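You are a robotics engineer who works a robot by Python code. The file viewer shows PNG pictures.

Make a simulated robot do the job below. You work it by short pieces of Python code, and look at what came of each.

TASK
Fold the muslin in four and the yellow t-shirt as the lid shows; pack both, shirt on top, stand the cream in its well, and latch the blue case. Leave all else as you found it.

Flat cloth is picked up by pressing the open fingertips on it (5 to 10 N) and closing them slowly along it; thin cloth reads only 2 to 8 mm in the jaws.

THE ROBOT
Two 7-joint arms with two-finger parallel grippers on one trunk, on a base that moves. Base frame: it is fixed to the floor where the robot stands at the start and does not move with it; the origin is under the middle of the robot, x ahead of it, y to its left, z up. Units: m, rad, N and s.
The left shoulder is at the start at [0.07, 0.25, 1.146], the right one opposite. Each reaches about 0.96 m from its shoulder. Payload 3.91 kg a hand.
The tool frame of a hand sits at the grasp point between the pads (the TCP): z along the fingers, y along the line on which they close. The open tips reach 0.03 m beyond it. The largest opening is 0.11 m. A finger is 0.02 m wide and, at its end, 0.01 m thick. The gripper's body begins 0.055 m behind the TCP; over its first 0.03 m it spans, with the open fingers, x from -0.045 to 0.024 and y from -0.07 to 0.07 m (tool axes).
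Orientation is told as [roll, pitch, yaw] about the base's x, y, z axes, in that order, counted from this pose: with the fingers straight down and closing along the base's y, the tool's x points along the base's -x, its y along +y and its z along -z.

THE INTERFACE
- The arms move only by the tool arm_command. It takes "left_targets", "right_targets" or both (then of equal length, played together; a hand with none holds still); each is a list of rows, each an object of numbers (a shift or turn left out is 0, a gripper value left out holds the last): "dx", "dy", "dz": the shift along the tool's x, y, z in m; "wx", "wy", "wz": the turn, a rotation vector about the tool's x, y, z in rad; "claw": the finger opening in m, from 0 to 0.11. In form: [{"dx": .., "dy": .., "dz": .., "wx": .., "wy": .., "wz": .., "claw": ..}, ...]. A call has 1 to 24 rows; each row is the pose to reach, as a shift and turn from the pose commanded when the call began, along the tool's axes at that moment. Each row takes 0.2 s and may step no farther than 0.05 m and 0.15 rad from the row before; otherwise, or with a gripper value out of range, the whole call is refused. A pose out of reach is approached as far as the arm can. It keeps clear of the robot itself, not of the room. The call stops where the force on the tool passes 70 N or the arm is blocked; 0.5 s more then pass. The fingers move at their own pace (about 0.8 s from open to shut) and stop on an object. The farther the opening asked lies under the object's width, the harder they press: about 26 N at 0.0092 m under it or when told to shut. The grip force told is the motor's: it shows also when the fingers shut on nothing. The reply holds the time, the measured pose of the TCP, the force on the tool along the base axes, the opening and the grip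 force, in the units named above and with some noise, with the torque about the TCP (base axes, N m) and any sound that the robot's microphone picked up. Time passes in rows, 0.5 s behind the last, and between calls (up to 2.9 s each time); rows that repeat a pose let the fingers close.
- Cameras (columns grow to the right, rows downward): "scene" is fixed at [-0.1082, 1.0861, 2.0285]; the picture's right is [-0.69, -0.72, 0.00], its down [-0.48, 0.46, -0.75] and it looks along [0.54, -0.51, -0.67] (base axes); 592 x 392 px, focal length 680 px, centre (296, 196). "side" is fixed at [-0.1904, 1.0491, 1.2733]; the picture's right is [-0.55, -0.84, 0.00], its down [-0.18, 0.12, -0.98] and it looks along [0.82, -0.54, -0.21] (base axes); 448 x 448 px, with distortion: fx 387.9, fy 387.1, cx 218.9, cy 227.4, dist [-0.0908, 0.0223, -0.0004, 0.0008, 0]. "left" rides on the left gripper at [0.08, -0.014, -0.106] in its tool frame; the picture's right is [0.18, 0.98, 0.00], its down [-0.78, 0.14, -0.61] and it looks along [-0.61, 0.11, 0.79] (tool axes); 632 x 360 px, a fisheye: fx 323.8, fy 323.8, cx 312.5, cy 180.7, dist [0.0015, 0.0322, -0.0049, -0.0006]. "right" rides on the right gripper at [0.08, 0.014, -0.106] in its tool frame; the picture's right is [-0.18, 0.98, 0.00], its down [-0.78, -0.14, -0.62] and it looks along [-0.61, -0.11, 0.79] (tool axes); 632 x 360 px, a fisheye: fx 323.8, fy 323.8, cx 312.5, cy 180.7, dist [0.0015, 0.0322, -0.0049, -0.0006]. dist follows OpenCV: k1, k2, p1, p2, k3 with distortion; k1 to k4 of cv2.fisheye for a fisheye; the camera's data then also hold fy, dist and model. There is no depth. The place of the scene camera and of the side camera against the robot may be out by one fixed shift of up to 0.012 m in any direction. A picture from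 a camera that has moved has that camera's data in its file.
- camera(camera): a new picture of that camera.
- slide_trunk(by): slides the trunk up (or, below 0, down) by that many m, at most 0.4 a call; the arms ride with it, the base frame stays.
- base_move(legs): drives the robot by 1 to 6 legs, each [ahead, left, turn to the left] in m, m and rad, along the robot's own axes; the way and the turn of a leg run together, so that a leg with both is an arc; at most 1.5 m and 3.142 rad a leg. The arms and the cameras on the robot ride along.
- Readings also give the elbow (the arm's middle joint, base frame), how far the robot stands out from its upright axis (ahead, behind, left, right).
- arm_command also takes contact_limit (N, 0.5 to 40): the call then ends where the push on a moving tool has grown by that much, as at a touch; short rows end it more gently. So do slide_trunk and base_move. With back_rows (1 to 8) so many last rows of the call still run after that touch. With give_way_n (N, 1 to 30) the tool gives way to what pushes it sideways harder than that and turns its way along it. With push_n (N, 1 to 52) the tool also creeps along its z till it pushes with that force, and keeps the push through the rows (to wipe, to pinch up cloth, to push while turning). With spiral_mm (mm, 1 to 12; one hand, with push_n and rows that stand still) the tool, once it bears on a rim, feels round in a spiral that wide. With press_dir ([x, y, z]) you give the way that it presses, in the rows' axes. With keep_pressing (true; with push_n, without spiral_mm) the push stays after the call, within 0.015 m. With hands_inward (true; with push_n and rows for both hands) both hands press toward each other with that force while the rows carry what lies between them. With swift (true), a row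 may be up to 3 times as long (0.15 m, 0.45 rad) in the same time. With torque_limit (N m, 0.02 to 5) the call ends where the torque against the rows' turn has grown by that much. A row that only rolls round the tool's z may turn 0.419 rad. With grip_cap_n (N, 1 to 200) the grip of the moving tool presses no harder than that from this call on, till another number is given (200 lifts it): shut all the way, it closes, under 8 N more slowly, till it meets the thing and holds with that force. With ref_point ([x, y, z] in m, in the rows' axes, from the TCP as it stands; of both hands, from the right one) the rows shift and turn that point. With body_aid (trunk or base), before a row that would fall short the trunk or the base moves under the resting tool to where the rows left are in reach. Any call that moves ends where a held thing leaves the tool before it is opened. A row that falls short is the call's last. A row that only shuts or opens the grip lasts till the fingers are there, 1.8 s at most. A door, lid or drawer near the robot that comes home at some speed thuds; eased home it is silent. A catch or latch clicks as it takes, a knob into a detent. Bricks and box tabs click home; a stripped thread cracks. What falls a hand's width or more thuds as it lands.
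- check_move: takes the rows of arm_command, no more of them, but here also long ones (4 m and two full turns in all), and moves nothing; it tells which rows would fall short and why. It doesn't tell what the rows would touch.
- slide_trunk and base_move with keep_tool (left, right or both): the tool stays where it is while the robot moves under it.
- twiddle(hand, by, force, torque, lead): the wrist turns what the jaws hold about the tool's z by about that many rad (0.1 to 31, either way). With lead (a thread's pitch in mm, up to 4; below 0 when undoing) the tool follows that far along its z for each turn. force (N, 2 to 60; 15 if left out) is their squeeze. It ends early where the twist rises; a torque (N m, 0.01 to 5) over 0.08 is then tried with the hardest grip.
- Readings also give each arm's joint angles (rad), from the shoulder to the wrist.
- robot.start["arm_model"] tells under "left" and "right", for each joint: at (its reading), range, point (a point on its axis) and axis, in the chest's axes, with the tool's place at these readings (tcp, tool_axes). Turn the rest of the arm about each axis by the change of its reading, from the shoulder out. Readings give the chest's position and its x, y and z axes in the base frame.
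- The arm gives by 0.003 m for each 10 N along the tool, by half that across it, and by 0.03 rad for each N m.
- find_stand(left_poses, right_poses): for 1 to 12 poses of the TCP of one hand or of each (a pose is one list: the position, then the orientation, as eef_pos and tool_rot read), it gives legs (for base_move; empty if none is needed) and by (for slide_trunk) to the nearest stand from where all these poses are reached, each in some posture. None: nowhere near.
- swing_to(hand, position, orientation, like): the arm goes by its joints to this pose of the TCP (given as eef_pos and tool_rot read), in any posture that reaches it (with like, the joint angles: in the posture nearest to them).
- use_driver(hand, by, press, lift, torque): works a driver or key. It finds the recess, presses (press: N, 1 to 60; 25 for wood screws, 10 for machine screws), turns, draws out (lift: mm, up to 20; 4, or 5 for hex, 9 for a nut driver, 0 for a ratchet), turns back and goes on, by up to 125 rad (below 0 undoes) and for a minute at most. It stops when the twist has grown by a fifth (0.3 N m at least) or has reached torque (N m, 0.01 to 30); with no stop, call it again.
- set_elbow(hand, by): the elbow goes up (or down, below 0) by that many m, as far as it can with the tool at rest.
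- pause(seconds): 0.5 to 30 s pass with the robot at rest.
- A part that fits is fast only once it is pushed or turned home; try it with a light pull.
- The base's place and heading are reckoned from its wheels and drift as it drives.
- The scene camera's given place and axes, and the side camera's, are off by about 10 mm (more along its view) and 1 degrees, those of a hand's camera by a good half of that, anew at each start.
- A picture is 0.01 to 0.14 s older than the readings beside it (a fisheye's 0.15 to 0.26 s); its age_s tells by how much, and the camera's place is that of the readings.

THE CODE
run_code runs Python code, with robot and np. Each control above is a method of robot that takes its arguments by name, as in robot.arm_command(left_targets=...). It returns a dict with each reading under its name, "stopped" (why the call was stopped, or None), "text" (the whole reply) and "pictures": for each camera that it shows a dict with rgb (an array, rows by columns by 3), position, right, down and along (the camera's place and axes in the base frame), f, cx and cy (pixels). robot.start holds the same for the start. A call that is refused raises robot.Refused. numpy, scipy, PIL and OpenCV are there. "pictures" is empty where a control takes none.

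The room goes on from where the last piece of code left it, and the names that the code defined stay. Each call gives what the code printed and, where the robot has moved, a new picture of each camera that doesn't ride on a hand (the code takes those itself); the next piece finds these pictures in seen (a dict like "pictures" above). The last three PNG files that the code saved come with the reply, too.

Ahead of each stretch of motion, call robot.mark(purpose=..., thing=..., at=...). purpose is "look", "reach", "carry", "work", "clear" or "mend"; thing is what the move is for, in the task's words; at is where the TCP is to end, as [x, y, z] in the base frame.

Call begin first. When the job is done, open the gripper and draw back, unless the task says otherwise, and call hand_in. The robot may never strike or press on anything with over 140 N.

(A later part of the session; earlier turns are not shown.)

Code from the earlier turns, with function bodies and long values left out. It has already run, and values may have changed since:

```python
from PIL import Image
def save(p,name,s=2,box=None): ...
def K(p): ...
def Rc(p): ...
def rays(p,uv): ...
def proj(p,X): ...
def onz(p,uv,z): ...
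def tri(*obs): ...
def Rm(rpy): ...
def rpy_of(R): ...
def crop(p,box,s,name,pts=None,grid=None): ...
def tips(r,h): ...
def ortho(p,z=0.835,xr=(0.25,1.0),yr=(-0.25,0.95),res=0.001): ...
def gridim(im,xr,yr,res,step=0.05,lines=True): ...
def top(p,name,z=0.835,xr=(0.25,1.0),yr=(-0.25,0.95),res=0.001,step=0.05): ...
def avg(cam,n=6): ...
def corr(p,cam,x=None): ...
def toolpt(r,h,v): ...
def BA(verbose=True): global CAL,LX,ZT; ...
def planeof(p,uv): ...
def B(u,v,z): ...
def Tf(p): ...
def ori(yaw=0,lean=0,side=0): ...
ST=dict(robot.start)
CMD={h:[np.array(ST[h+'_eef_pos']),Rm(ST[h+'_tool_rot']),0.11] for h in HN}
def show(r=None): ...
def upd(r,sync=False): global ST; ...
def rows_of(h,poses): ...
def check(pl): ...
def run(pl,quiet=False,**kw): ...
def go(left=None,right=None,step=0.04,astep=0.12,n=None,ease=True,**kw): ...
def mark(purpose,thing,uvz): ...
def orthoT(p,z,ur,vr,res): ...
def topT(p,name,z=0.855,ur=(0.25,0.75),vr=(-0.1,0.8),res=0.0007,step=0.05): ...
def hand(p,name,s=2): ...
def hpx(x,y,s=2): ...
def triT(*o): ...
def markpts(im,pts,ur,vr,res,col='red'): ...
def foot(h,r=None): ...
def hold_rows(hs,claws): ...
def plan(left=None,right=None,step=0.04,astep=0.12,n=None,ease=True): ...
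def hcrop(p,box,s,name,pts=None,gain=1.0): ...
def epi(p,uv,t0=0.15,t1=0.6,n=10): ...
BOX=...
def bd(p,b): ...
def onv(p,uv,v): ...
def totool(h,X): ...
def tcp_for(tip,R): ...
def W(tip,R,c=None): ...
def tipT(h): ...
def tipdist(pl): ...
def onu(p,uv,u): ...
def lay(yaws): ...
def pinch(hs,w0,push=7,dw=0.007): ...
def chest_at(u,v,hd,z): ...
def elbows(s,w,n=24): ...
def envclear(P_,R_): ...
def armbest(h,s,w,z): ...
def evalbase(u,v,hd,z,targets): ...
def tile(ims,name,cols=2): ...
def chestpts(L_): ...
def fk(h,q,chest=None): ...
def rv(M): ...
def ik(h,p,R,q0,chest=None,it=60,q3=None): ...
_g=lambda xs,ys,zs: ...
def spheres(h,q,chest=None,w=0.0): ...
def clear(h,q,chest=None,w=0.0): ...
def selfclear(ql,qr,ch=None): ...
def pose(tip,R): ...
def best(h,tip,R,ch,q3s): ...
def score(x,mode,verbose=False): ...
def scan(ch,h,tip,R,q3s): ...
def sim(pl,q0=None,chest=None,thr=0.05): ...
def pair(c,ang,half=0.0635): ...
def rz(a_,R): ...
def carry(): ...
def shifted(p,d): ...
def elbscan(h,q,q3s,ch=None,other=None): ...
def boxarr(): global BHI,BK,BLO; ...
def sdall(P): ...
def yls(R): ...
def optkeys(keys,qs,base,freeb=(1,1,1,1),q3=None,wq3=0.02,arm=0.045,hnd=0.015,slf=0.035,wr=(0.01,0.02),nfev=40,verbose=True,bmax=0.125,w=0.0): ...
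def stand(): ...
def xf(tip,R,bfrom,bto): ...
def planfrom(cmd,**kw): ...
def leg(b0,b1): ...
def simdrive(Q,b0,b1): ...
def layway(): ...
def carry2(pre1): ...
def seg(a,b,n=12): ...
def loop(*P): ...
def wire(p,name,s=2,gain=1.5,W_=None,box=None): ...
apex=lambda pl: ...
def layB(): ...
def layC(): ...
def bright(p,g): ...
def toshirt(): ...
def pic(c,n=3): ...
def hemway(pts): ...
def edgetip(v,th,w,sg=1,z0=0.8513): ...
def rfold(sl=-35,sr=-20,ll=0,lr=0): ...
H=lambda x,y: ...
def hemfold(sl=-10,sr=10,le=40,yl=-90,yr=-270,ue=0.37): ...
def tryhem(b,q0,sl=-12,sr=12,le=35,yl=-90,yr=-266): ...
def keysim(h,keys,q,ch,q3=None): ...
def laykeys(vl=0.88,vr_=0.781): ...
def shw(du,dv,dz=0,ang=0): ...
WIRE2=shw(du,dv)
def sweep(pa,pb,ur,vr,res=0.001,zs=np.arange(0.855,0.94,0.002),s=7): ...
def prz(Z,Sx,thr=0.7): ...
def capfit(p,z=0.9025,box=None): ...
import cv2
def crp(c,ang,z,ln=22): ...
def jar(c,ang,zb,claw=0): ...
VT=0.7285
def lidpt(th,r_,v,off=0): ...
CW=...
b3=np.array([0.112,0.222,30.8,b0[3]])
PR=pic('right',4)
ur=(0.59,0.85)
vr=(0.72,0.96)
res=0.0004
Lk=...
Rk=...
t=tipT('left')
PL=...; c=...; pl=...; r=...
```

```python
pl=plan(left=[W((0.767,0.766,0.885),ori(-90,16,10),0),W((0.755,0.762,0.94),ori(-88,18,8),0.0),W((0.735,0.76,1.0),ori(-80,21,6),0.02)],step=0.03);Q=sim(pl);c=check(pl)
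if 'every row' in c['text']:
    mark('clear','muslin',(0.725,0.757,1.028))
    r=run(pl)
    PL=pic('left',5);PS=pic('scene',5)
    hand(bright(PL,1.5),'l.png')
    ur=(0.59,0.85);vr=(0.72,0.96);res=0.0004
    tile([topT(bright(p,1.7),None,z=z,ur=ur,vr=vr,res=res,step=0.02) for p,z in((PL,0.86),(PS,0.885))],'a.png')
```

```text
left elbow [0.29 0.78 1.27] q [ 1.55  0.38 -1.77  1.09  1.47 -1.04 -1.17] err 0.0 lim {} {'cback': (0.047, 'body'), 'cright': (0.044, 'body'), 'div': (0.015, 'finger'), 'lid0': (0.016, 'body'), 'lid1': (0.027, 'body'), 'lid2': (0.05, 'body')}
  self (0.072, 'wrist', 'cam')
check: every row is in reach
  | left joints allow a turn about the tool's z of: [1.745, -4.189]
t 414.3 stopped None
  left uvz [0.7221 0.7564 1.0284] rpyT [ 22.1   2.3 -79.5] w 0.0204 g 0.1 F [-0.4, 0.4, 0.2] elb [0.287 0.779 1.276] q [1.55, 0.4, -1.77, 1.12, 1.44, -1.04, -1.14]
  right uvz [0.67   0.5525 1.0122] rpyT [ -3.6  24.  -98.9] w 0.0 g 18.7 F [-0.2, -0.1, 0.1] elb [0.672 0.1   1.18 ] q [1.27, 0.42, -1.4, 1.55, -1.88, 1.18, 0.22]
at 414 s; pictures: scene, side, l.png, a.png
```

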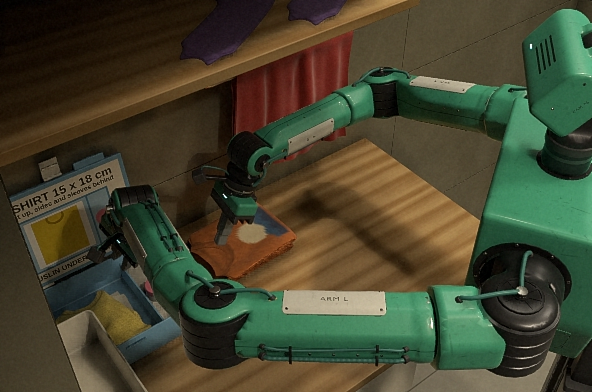

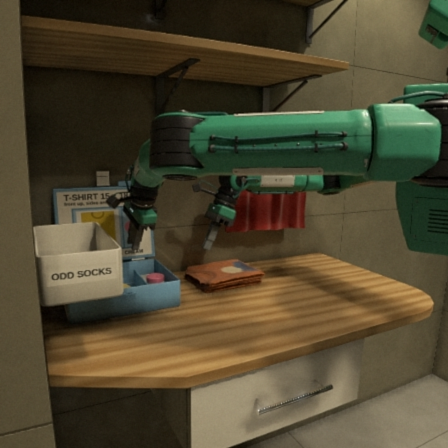

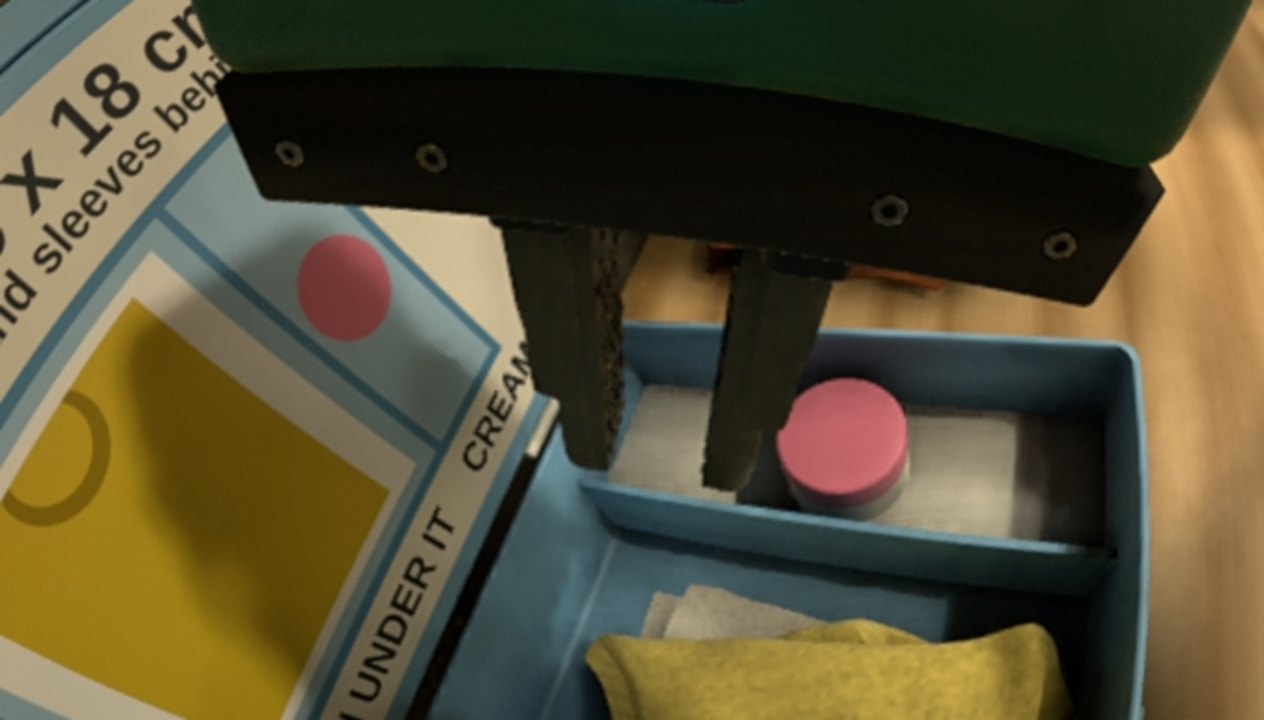

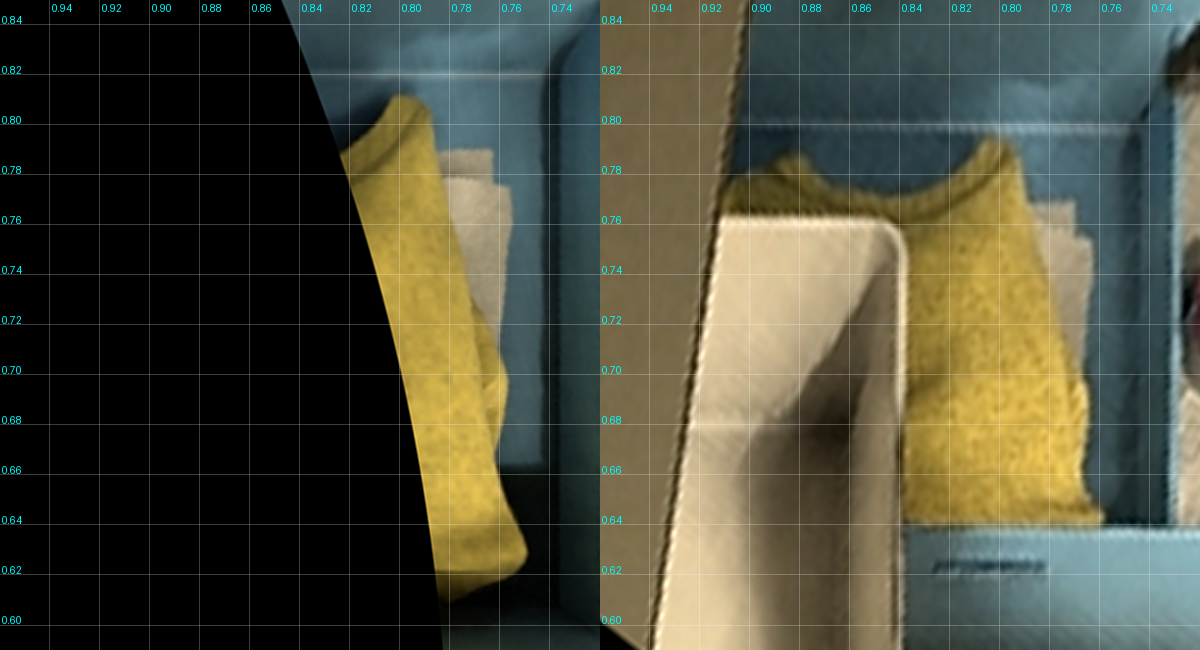

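```python
VT=0.730
pl=plan(left=[W((0.745,0.745,1.09),ori(-48,29,3),0.045),W((0.795,VT+0.002,1.17),ori(-12,39,0),0.074),W((0.835,VT,1.195),ori(0,42,0),0.076)],step=0.035);Q=sim(pl);c=check(pl)
if 'every row' in c['text']:
    mark('reach','blue case',(0.85,VT,1.182))
    r=run(pl)
    PL=pic('left',6);PS=pic('scene',5);PD=pic('side',5)
    hand(bright(PL,1.5),'l.png')
    hcrop(PL,(120,110,480,330),4,'a.png',gain=1.8,pts=[B(*lidpt(100.4,r_,v)) for r_ in(0.226,0.242) for v in(0.699,0.762)])
    TAB0=PL
```

```text
left elbow [0.32 0.75 1.32] q [ 1.66  0.29 -1.54  0.93  1.51 -0.94  0.13] err 0.0 lim {} {}
  self (0.068, 'body', 'cam')
check: every row is in reach
  | left joints allow a turn about the tool's z of: [3.142, -2.793]
t 417.7 stopped None
  left uvz [0.8121 0.7295 1.2186] rpyT [  0.1 -42.1   0.2] w 0.0752 g 0.0 F [-1.1, -0.1, 0.6] elb [0.312 0.755 1.324] q [1.67, 0.31, -1.54, 0.98, 1.49, -0.95, 0.17]
  right uvz [0.6698 0.5526 1.0124] rpyT [ -3.6  24.  -98.9] w 0.0 g 18.7 F [-0.3, 0.0, 0.1] elb [0.672 0.1   1.179] q [1.27, 0.42, -1.4, 1.55, -1.88, 1.19, 0.22]
at 418 s; pictures: scene, side, l.png, a.png
```

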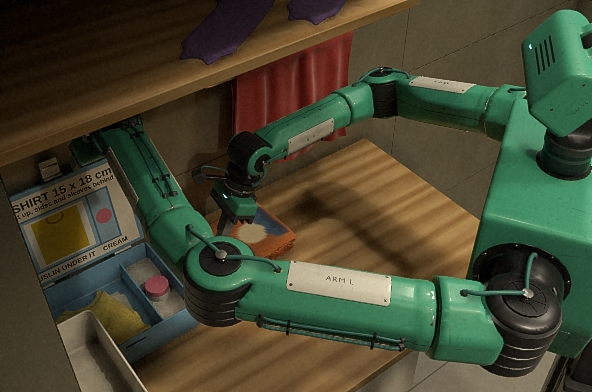

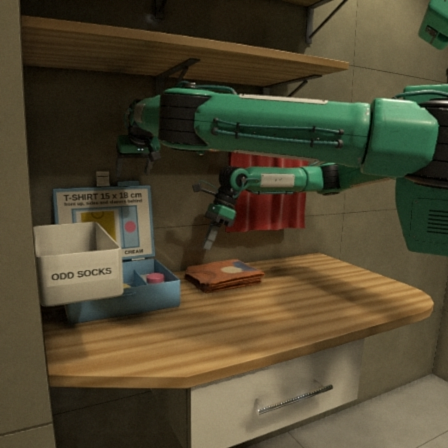

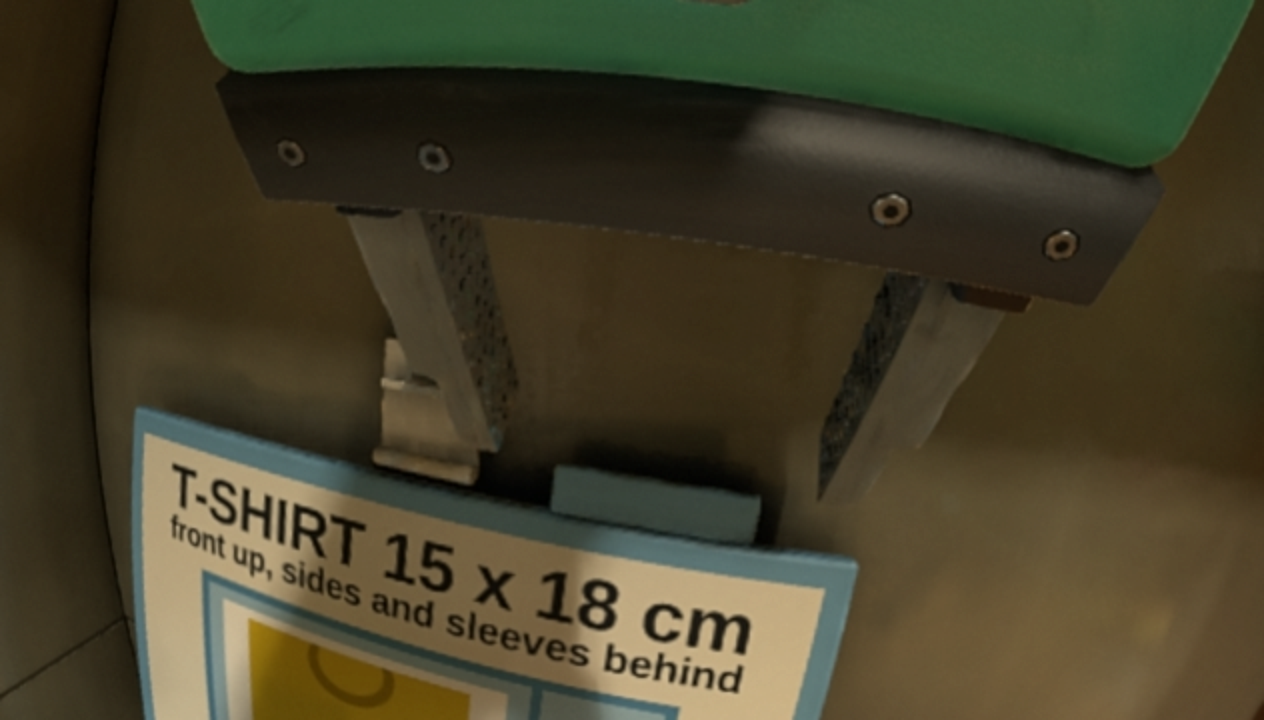

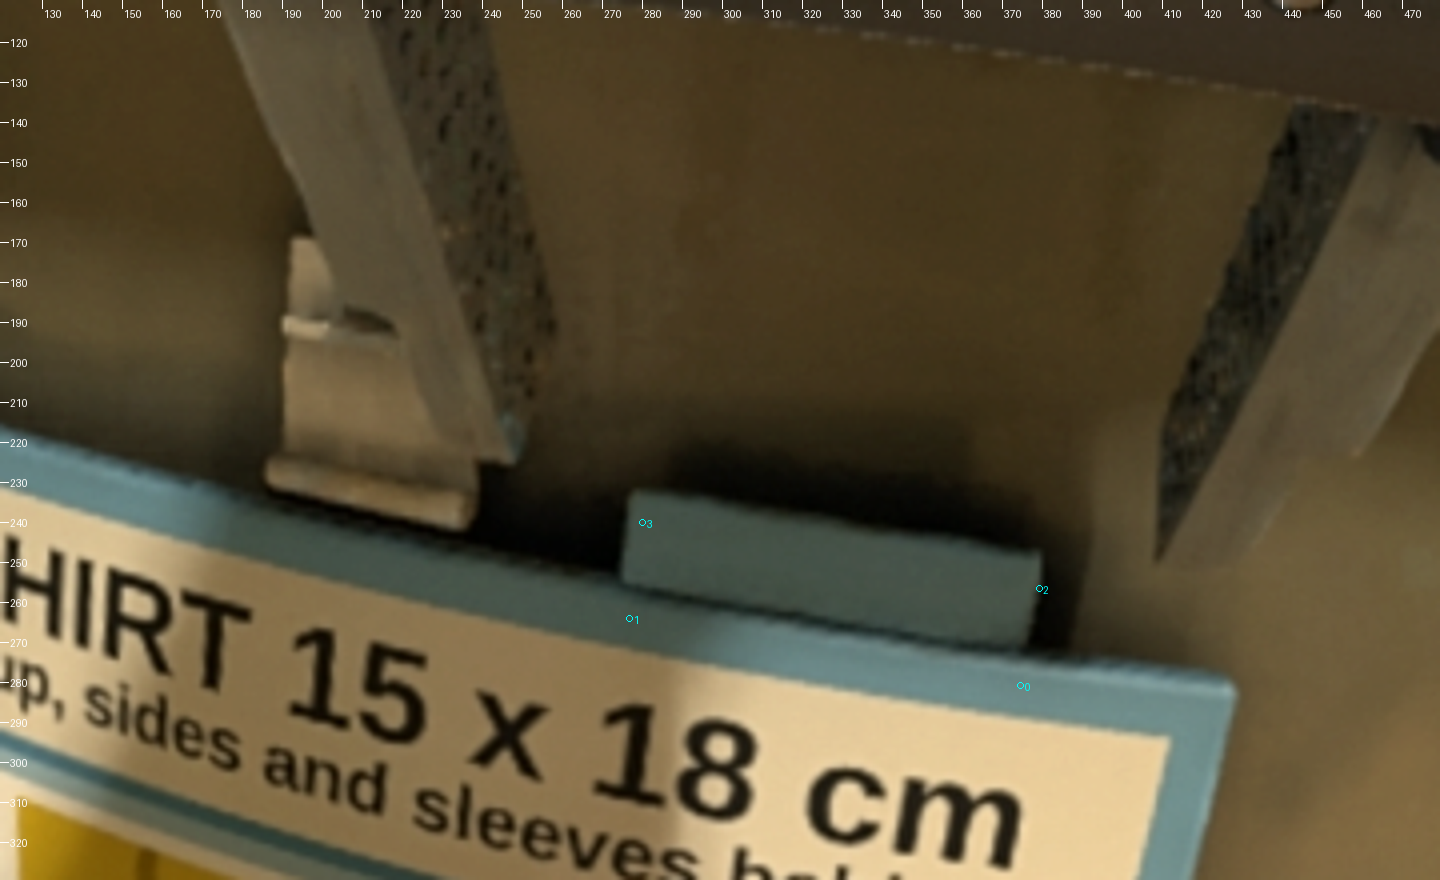

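```python
DRIFT=np.array([-0.005,0.011,0.0]);PS=pic('scene',5);PD=pic('side',5)
pts={'tabTL':((277,231.5),(72.5,163.2),(117.8,180.7)),'tabTR':((379.5,247),(101.9,151.9),(138.8,180.5)),'lidTR':((428.5,280.5),(119.8,152.6),(149.7,185.1)),'flapTL':((192,168.5),(37.7,162.6),(95.1,170.3)),'barrelL':((186,226),(43,180),(95.7,184.3))}
for k,(a,s,d) in pts.items():
    print(k,triT((PL,H(*a)),(PS,s)),triT((PL,H(*a)),(PD,d)),triT((PL,H(*a)),(PS,s),(PD,d))[0])
for u in(0.862,0.868,0.874): print(u,onu(PL,[H(67.5,203.5),H(428.5,280.5),H(277,231.5),H(379.5,247),H(275,254.5),H(376,271)],u).round(4).tolist())
# wall: tile joints
hcrop(PL,(0,150,160,360),4.5,'a.png',gain=2.2)
print(Tf(PL['position']))
```

```text
tabTL (array([0.8697, 0.7639, 1.1727]), [0.0003, 0.0003]) (array([0.8751, 0.764 , 1.1691]), [0.002, 0.002]) [0.8738 0.7636 1.1694]
tabTR (array([0.8638, 0.702 , 1.1755]), [0.001, 0.001]) (array([0.8851, 0.6968, 1.1666]), [0.0024, 0.0024]) [0.8743 0.699  1.1684]
lidTR (array([0.8543, 0.6699, 1.1632]), [0.0, 0.0]) (array([0.8818, 0.6611, 1.1501]), [0.0007, 0.0007]) [0.8703 0.6644 1.1525]
flapTL (array([0.8729, 0.8265, 1.2031]), [0.0, 0.0]) (array([0.878 , 0.8293, 1.2009]), [0.001, 0.001]) [0.8754 0.8279 1.2013]
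barrelL (array([0.8688, 0.8278, 1.1634]), [0.0006, 0.0006]) (array([0.8743, 0.8302, 1.1601]), [0.0016, 0.0016]) [0.872  0.8289 1.1606]
0.862 [[0.862, 0.9442, 1.1592], [0.862, 0.6677, 1.1596], [0.862, 0.7618, 1.1758], [0.862, 0.7013, 1.1767], [0.862, 0.7618, 1.1608], [0.862, 0.7005, 1.1613]]
0.868 [[0.868, 0.9518, 1.1564], [0.868, 0.6659, 1.1567], [0.868, 0.7633, 1.1735], [0.868, 0.7006, 1.1745], [0.868, 0.7632, 1.158], [0.868, 0.6998, 1.1585]]
0.874 [[0.874, 0.9595, 1.1535], [0.874, 0.6641, 1.1539], [0.874, 0.7647, 1.1713], [0.874, 0.7, 1.1722], [0.874, 0.7646, 1.1552], [0.874, 0.6991, 1.1557]]
[0.6862 0.7202 1.2428]
at 418 s; pictures: a.png
```

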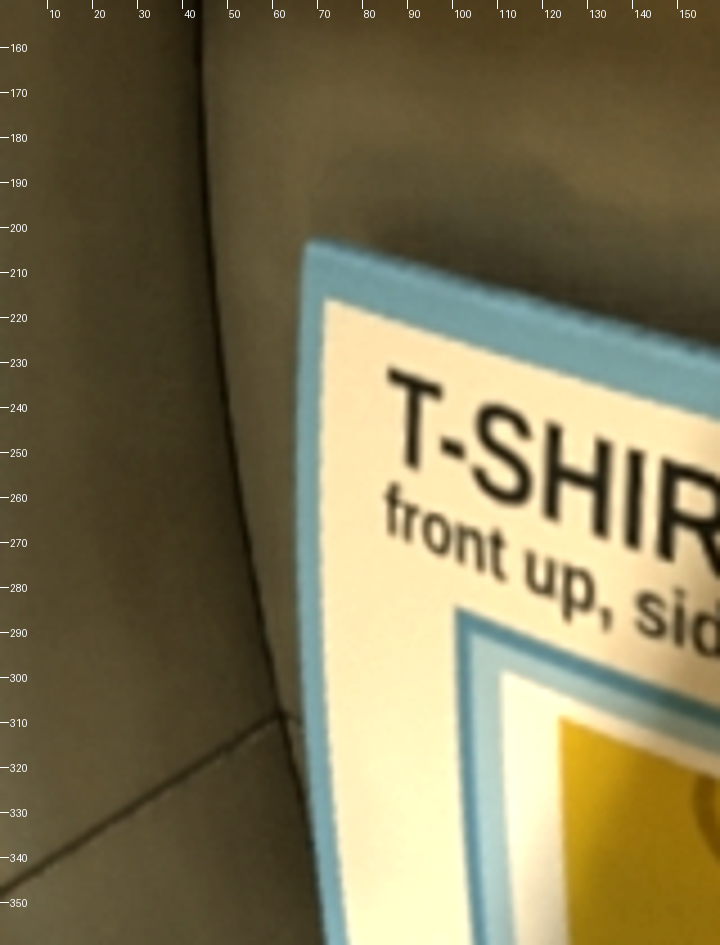

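```python
print(onv(PL,[H(61.5,308),H(43.5,170)],1.019).round(3))
ur=(0.78,0.95);vr=(0.52,0.72)
tile([topT(bright(p,2.0),None,z=0.851,ur=ur,vr=vr,res=0.0004,step=0.01) for p in(CW[1],PR)],'a.png')
for k in [k for k in BOX if k.startswith('lid')]: del BOX[k]
for ln in(42,36,32,28):
    print(ln);sim(plan(left=[W((0.873,0.732,1.161),ori(0,ln,0),0.076)]),thr=0.07)
```

```text
[[0.89  1.019 1.013]
 [0.89  1.019 1.173]]
42
left elbow [0.36 0.71 1.3 ] q [ 1.61  0.15 -1.51  0.68  1.55 -0.91 -0.01] err 0.0001 lim {} {'back': (0.022, 'finger'), 'strut': (0.052, 'wrist')}
  self (0.101, 'cam', 'cam')
36
left elbow [0.38 0.68 1.31] q [ 1.63  0.05 -1.5   0.49  1.6  -1.03 -0.12] err 0.0001 lim {} {'back': (0.019, 'finger'), 'strut': (0.048, 'wrist')}
  self (0.109, 'cam', 'cam')
32
left elbow [0.4  0.63 1.32] q [ 1.64 -0.07 -1.49  0.24  1.65 -1.12 -0.25] err 0.0001 lim {} {'back': (0.016, 'body'), 'strut': (0.047, 'wrist')}
  self (0.114, 'cam', 'cam')
28
left elbow [0.41 0.59 1.32] q [ 1.66 -0.17 -1.51  0.05  1.69 -1.19 -0.34] err 0.0173 lim {4: 0.02} {'back': (0.02, 'body'), 'strut': (0.042, 'fore')}
  self (0.114, 'cam', 'cam')
at 418 s; pictures: a.png
```

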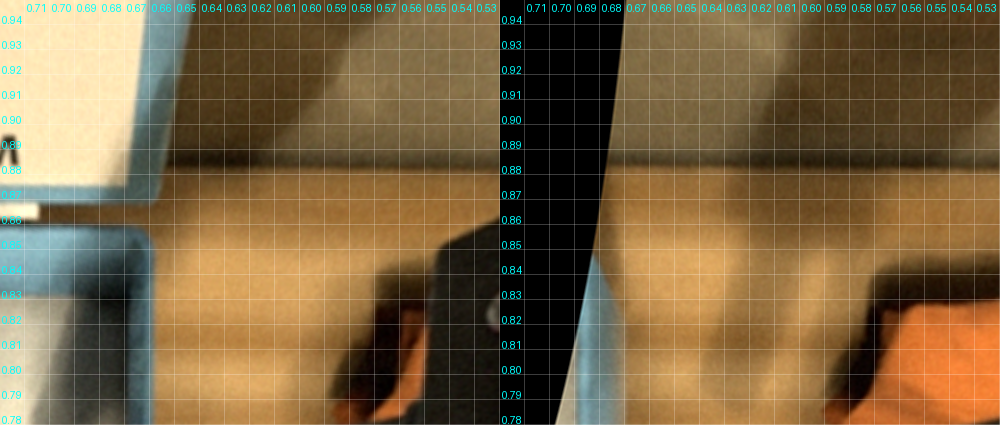

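```python
VT=0.732
pl=plan(left=[W((0.855,VT,1.184),ori(0,36,0),0.076),W((0.871,VT,1.163),ori(0,36,0),0.076)],step=0.012,ease=False);Q=sim(pl);c=check(pl)
if 'every row' in c['text']:
    r=run(pl,contact_limit=3)
    PL=pic('left',6);PD=pic('side',5);print(tipT('left'),np.round(foot('left'),4).tolist())
    hcrop(PL,(150,110,480,310),4.5,'a.png',gain=2.0)
    crop(bright(PD,1.5),(85,140,175,200),11,'d.png',grid=10)
    for a,b in(((277,231.5),None),): pass
    TAB1=PL
```

```text
left elbow [0.38 0.68 1.31] q [ 1.63  0.06 -1.5   0.51  1.6  -1.03 -0.1 ] err 0.0 lim {} {'back': (0.021, 'finger'), 'strut': (0.047, 'wrist')}
  self (0.11, 'cam', 'cam')
check: every row is in reach
  | left joints allow a turn about the tool's z of: [2.793, -2.967]
t 420.9 stopped None
  left uvz [0.8511 0.7317 1.1883] rpyT [  0.  -36.2   0. ] w 0.0752 g 0.1 F [-0.8, 0.0, 0.5] elb [0.366 0.692 1.311] q [1.63, 0.1, -1.5, 0.6, 1.57, -1.03, -0.05]
  right uvz [0.6702 0.5522 1.0122] rpyT [ -3.6  24.  -98.9] w 0.0 g 18.7 F [-0.4, -0.4, 0.2] elb [0.672 0.1   1.179] q [1.27, 0.42, -1.4, 1.55, -1.88, 1.19, 0.22]
[0.8688 0.7317 1.1641] [[0.8769, 0.7693, 1.17], [0.8769, 0.7793, 1.17], [0.8608, 0.7693, 1.1582], [0.8608, 0.7793, 1.1582], [0.8769, 0.6941, 1.17], [0.8769, 0.6841, 1.17], [0.8608, 0.6941, 1.1582], [0.8608, 0.6841, 1.1582]]
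at 421 s; pictures: scene, side, a.png, d.png
```

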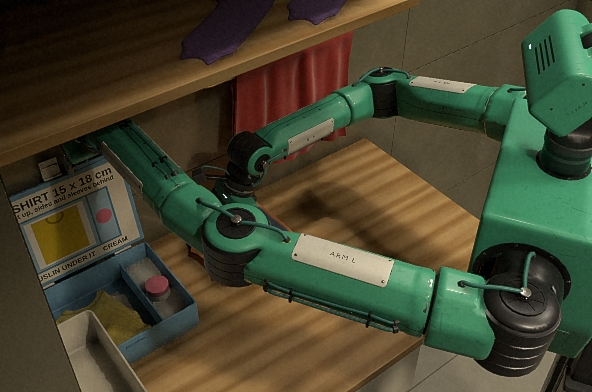

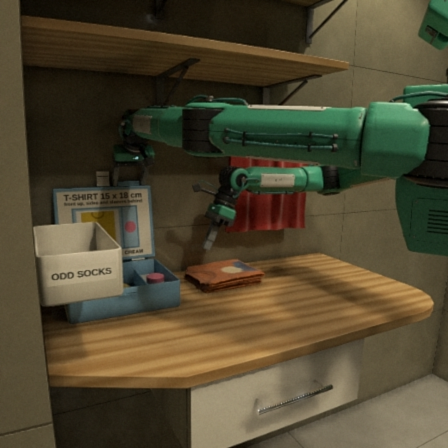

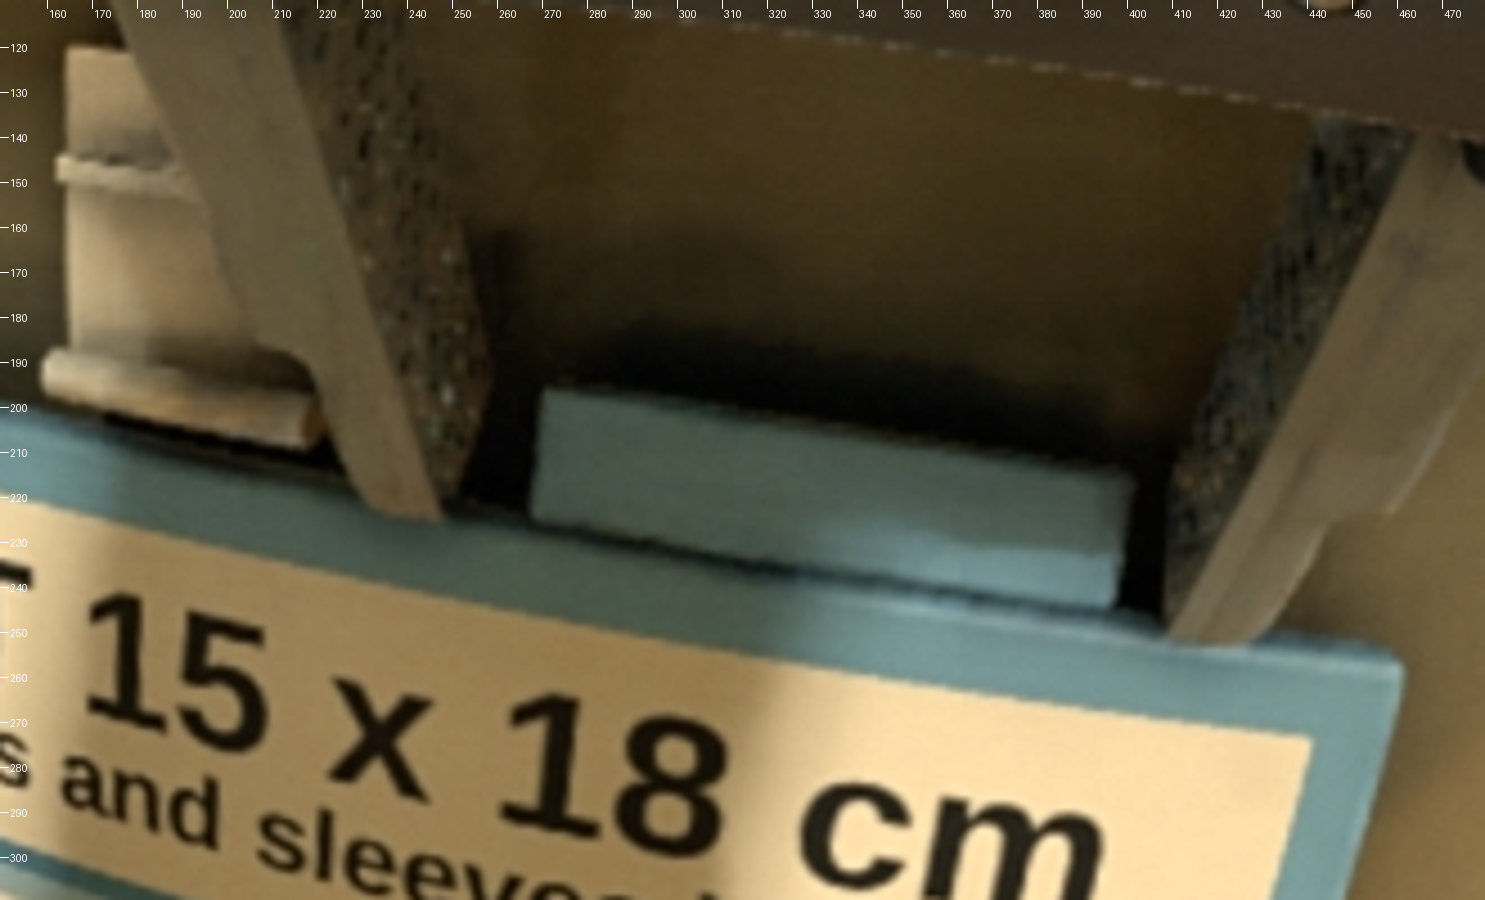

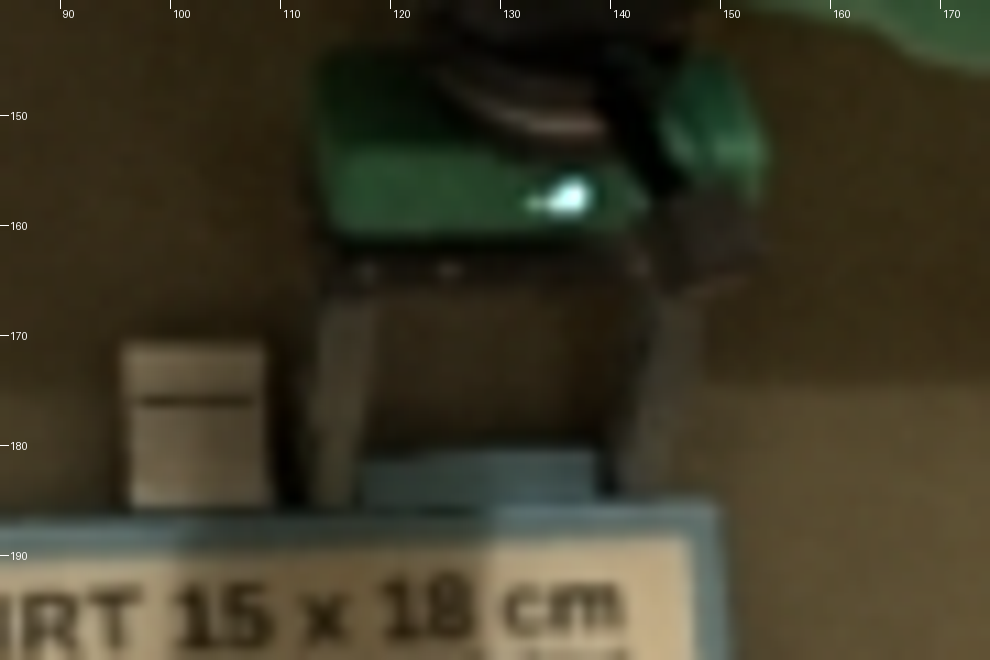

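```python
import inspect
pl_=pic('left',3); hcrop(pl_,(150,100,520,360),3,'a.png',gain=1.4)
ps=pic('side',3); pc=pic('scene',3)
Image.fromarray(ps['rgb']).resize((1120,1120),Image.BICUBIC).save('b.png')
Image.fromarray(pc['rgb']).resize((1480,980),Image.BICUBIC).save('c.png')
show()
print(tipT('left'))
a=dict(tabTL=((277,231.5),(270.5,196)),tabTR=((379.5,247),(401.5,215.5)),lidTR=((428.5,280.5),(461,256)))
for k,(x,y) in a.items():
    try: print(k,triT((TAB0,H(*x)),(TAB1,H(*y))))
    except Exception as e: print(k,e)
```

```text
t 420.9 stopped None
  left uvz [0.8511 0.7317 1.1883] rpyT [  0.  -36.2   0. ] w 0.0752 g 0.1 F [-0.8, 0.0, 0.5] elb [0.366 0.692 1.311] q [1.63, 0.1, -1.5, 0.6, 1.57, -1.03, -0.05]
  right uvz [0.6702 0.5522 1.0122] rpyT [ -3.6  24.  -98.9] w 0.0 g 18.7 F [-0.4, -0.4, 0.2] elb [0.672 0.1   1.179] q [1.27, 0.42, -1.4, 1.55, -1.88, 1.19, 0.22]
[0.8688 0.7317 1.1641]
tabTL (array([0.9223, 0.7761, 1.1527]), [0.0002, 0.0002])
tabTR (array([0.8522, 0.7023, 1.1798]), [0.0006, 0.0006])
lidTR (array([0.8634, 0.6673, 1.1589]), [0.0, 0.0])
at 421 s; pictures: a.png, b.png, c.png
```

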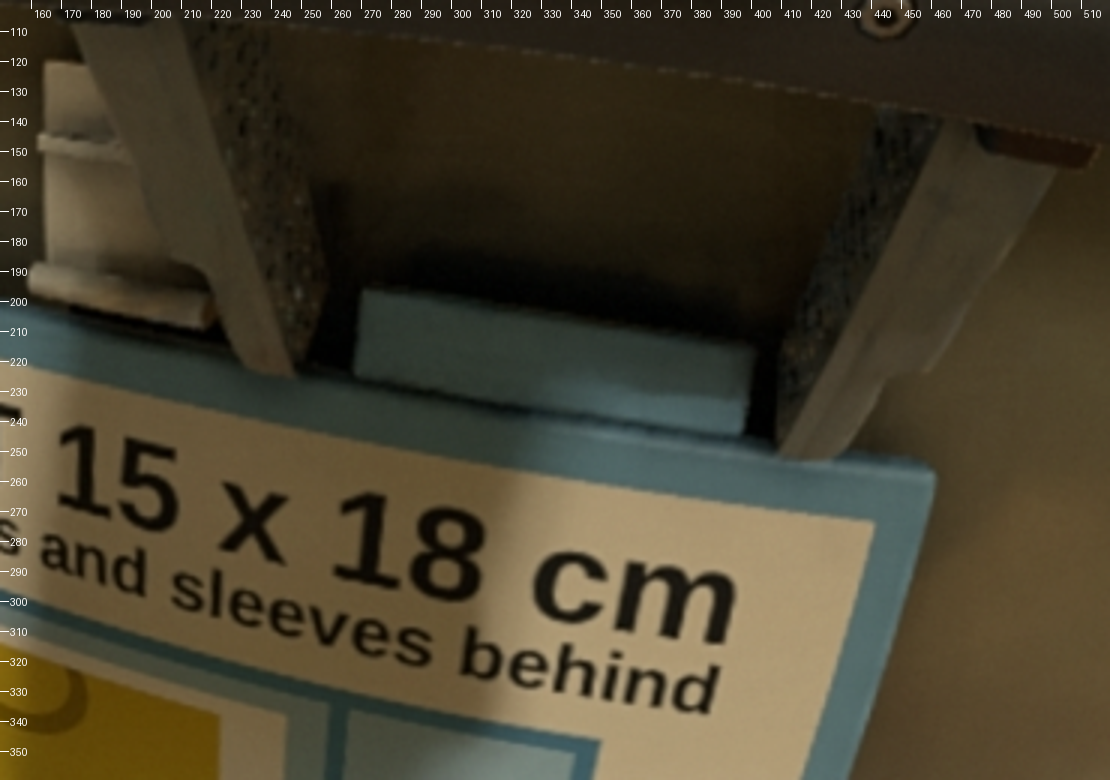

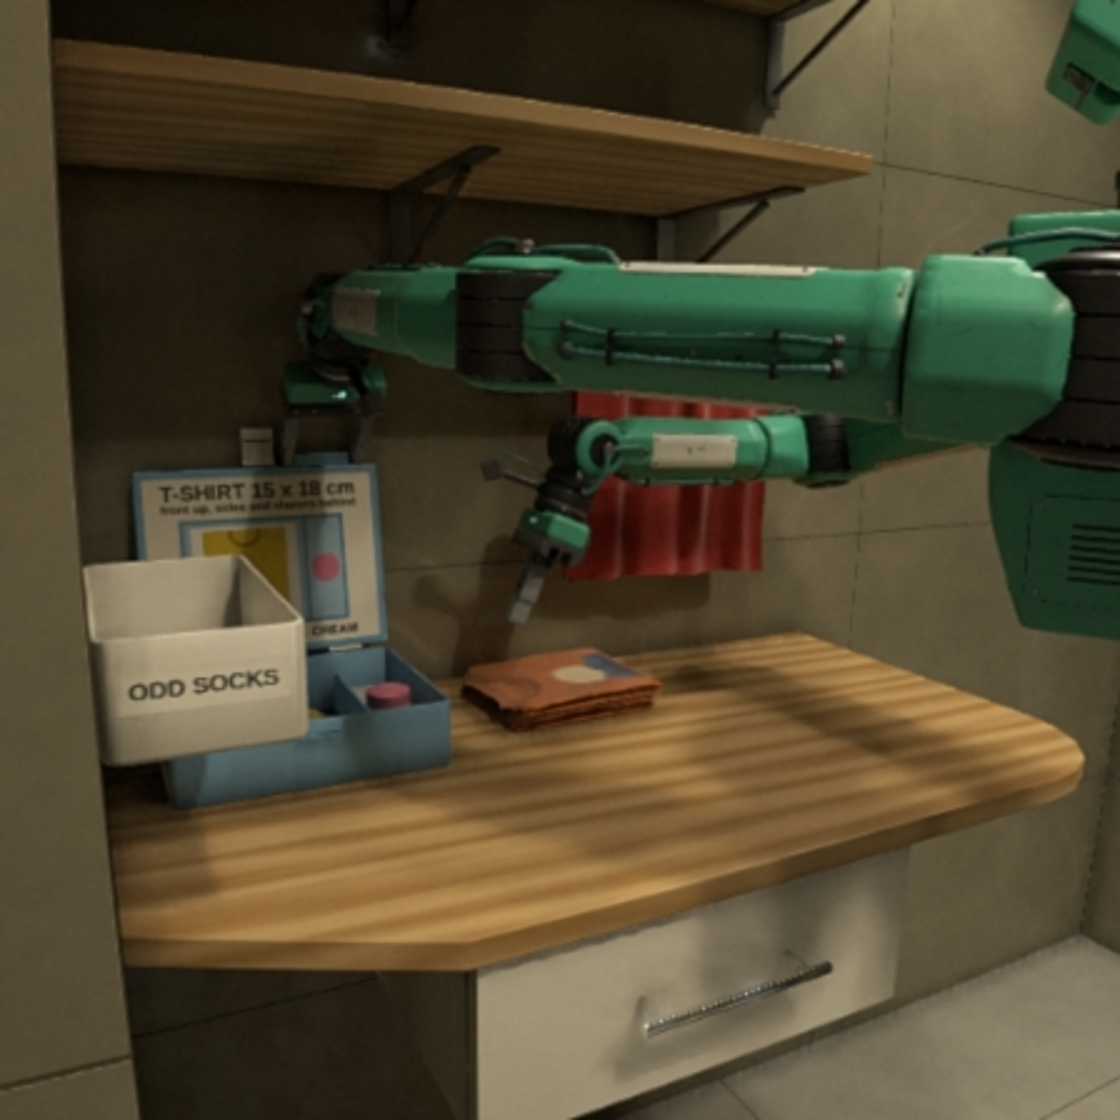

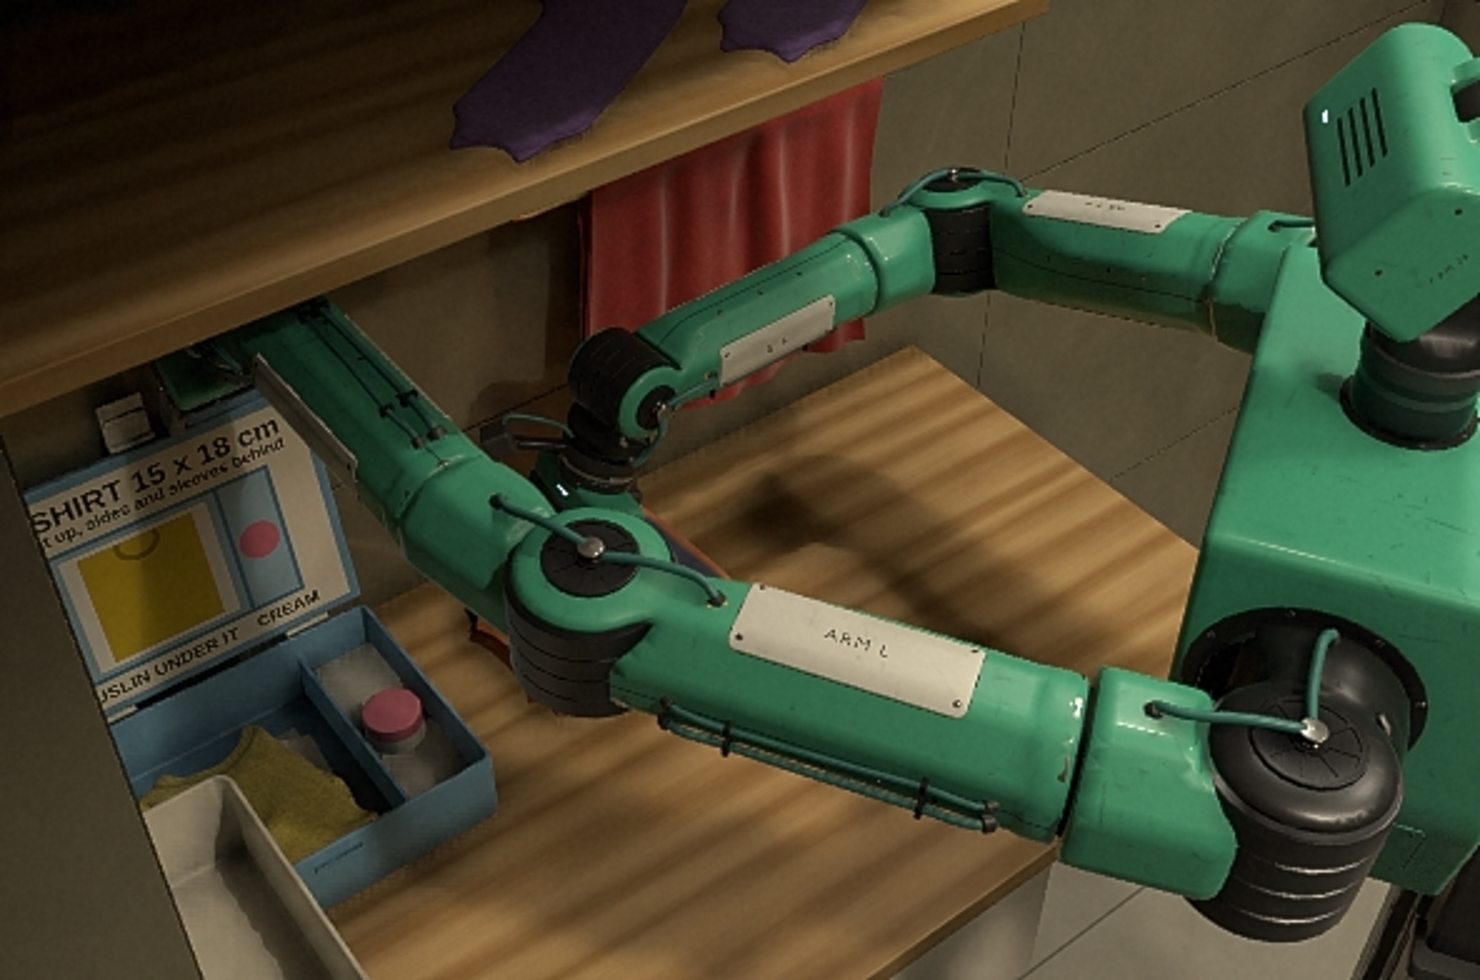

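```python
mark('reach','lid of the blue case (lift tab)',(0.857,0.7305,1.184))
R36=ori(0,36,0)
r=go(left=[W((0.8745,0.7303,1.1595),R36,0.073)],n=2,contact_limit=3.5)
print(tipT('left'))
if not r['stopped']:
    r=robot.arm_command(left_targets=[{'claw':0.0}],grip_cap_n=14); CMD['left'][2]=0.0; upd(r); show(r); print(r['text'][-300:])
print(tipT('left'))
TAB2=pic('left',3); hcrop(TAB2,(150,100,520,360),3,'a.png',gain=1.4)
```

```text
| left joints allow a turn about the tool's z of: [2.793, -2.967]
t 421.9 stopped None
  left uvz [0.8548 0.7294 1.185 ] rpyT [ -0.  -36.1  -0.1] w 0.0722 g 0.1 F [-1.6, 0.4, 1.7] elb [0.37  0.686 1.309] q [1.63, 0.08, -1.49, 0.56, 1.57, -1.03, -0.07]
  right uvz [0.67   0.5522 1.0123] rpyT [ -3.6  24.  -98.9] w 0.0 g 19.0 F [-0.5, -0.2, -0.1] elb [0.672 0.1   1.179] q [1.27, 0.42, -1.4, 1.55, -1.88, 1.19, 0.22]
[0.8725 0.7294 1.1608]
t 422.9 stopped None
  left uvz [0.8547 0.7306 1.185 ] rpyT [  0.  -36.   -0.1] w 0.0648 g 13.4 F [-2.8, 0.2, 0.9] elb [0.371 0.684 1.309] q [1.63, 0.08, -1.49, 0.55, 1.57, -1.03, -0.08]
  right uvz [0.6699 0.5523 1.0124] rpyT [ -3.6  24.  -98.9] w 0.0 g 18.7 F [-0.4, -0.5, -0.1] elb [0.672 0.1   1.179] q [1.27, 0.42, -1.4, 1.55, -1.88, 1.19, 0.22]
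a turn about the tool's z of: [2.793, -2.967]
trunk travel left (down, up): [-0.72, 0.22]
robot x, y, heading: [0.1278, 0.2031, 0.43]
stands out: [0.95, 0.29, 0.34, 0.47]
chest position: [0.1314, 0.2084, 1.285]
chest axes: [[0.9095, 0.4157, -0.0048], [-0.4157, 0.9095, 0.0001], [0.0044, 0.0019, 1.0]]
[0.8723 0.7306 1.1607]
at 423 s; pictures: scene, side, a.png
```

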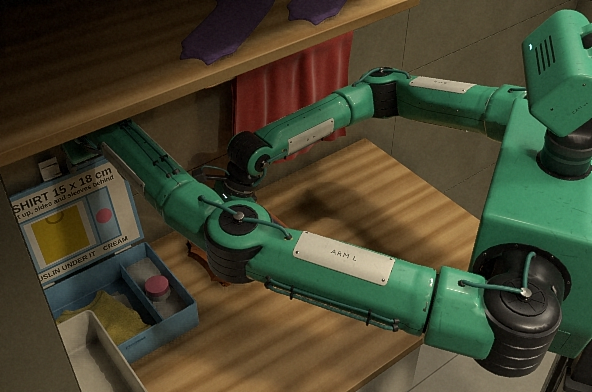

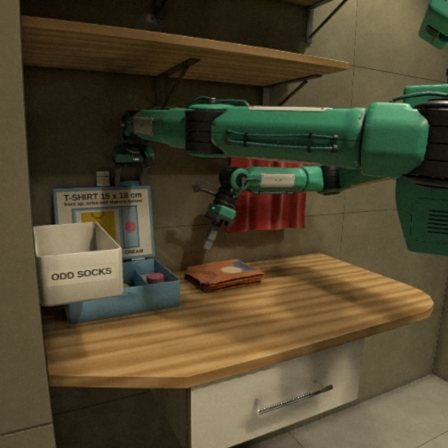

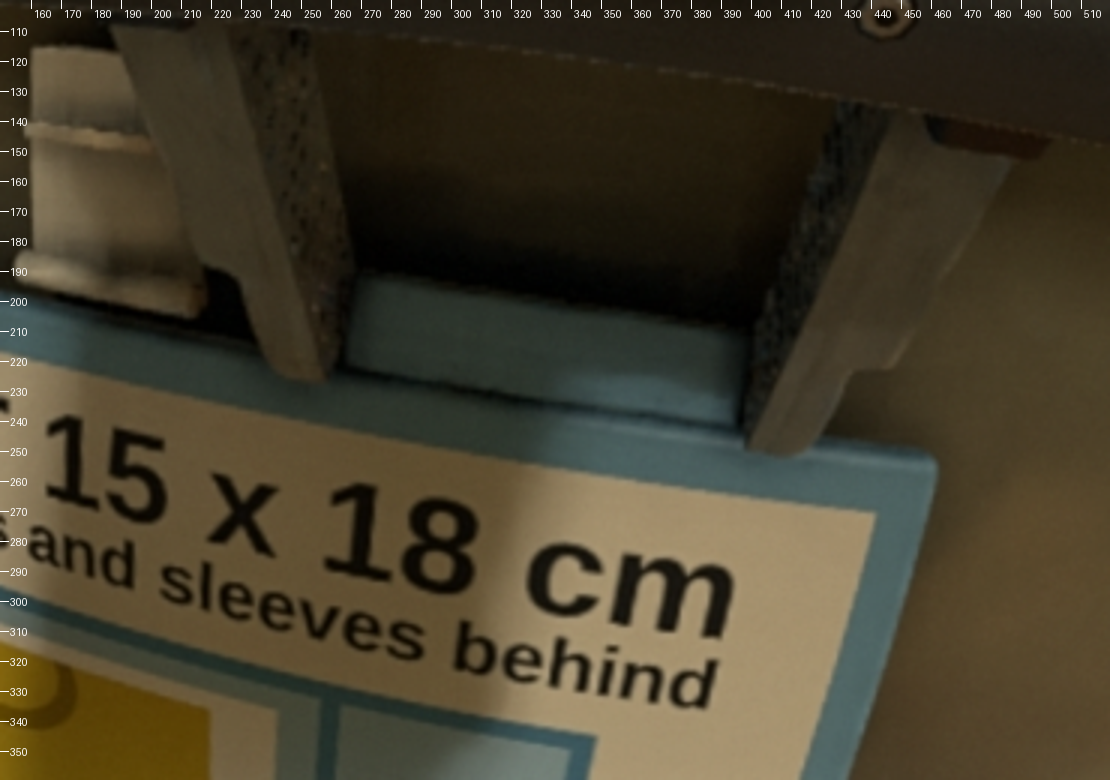

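```python
TAB2=pic('left',8)
a=hcrop(TAB2,(225,160,305,250),10,None,gain=2.6); b=hcrop(TAB2,(360,175,440,265),10,None,gain=2.6)
tile([a,b],'a.png')
Rl=Rm(ST['left_tool_rot']); pl0=np.array(ST['left_eef_pos'])
def ray_tool(p,xy):
    # unit ray in tool axes and camera place in tool axes
    uv=np.array(H(*xy),float)
    K=np.array([[p['f'],0,p['cx']],[0,p.get('fy',p['f']),p['cy']],[0,0,1]])
    n=cv2.fisheye.undistortPoints(uv.reshape(1,1,2),K,np.array(p['dist'],float)).ravel()
    d=np.array(p['right'])*n[0]+np.array(p['down'])*n[1]+np.array(p['along']); d/=np.linalg.norm(d)
    return Rl.T@(np.array(p['position'])-pl0),Rl.T@d
def pair(p,a,b,wid):
    o,d1=ray_tool(p,a);_,d2=ray_tool(p,b)
    # equal x,z ; y differing by wid
    A=np.array([[d1[0],-d2[0]],[d1[2],-d2[2]],[d1[1],-d2[1]]]);s=np.sign(d1[1]-d2[1])
    t=np.linalg.lstsq(A,[0,0,s*wid],rcond=None)[0]
    return (o+t[0]*d1).round(4),(o+t[1]*d2).round(4)
print('near corners',pair(TAB2,(259,224),(399,247),0.0648))
print('tab top',pair(TAB2,(267,190),(398,211),0.0655))
print('tab bot',pair(TAB2,(265,221),(396,242),0.0655))
ps=pic('side',8); crop(ps,(90,140,170,210),12,'b.png')
```

```text
near corners (array([0.0092, 0.0321, 0.027 ]), array([ 0.0092, -0.0327,  0.027 ]))
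tab top (array([-0.011 ,  0.0341,  0.028 ]), array([-0.0108, -0.0314,  0.0282]))
tab bot (array([0.0018, 0.0327, 0.0367]), array([ 0.0017, -0.0328,  0.0366]))
at 423 s; pictures: a.png, b.png
```

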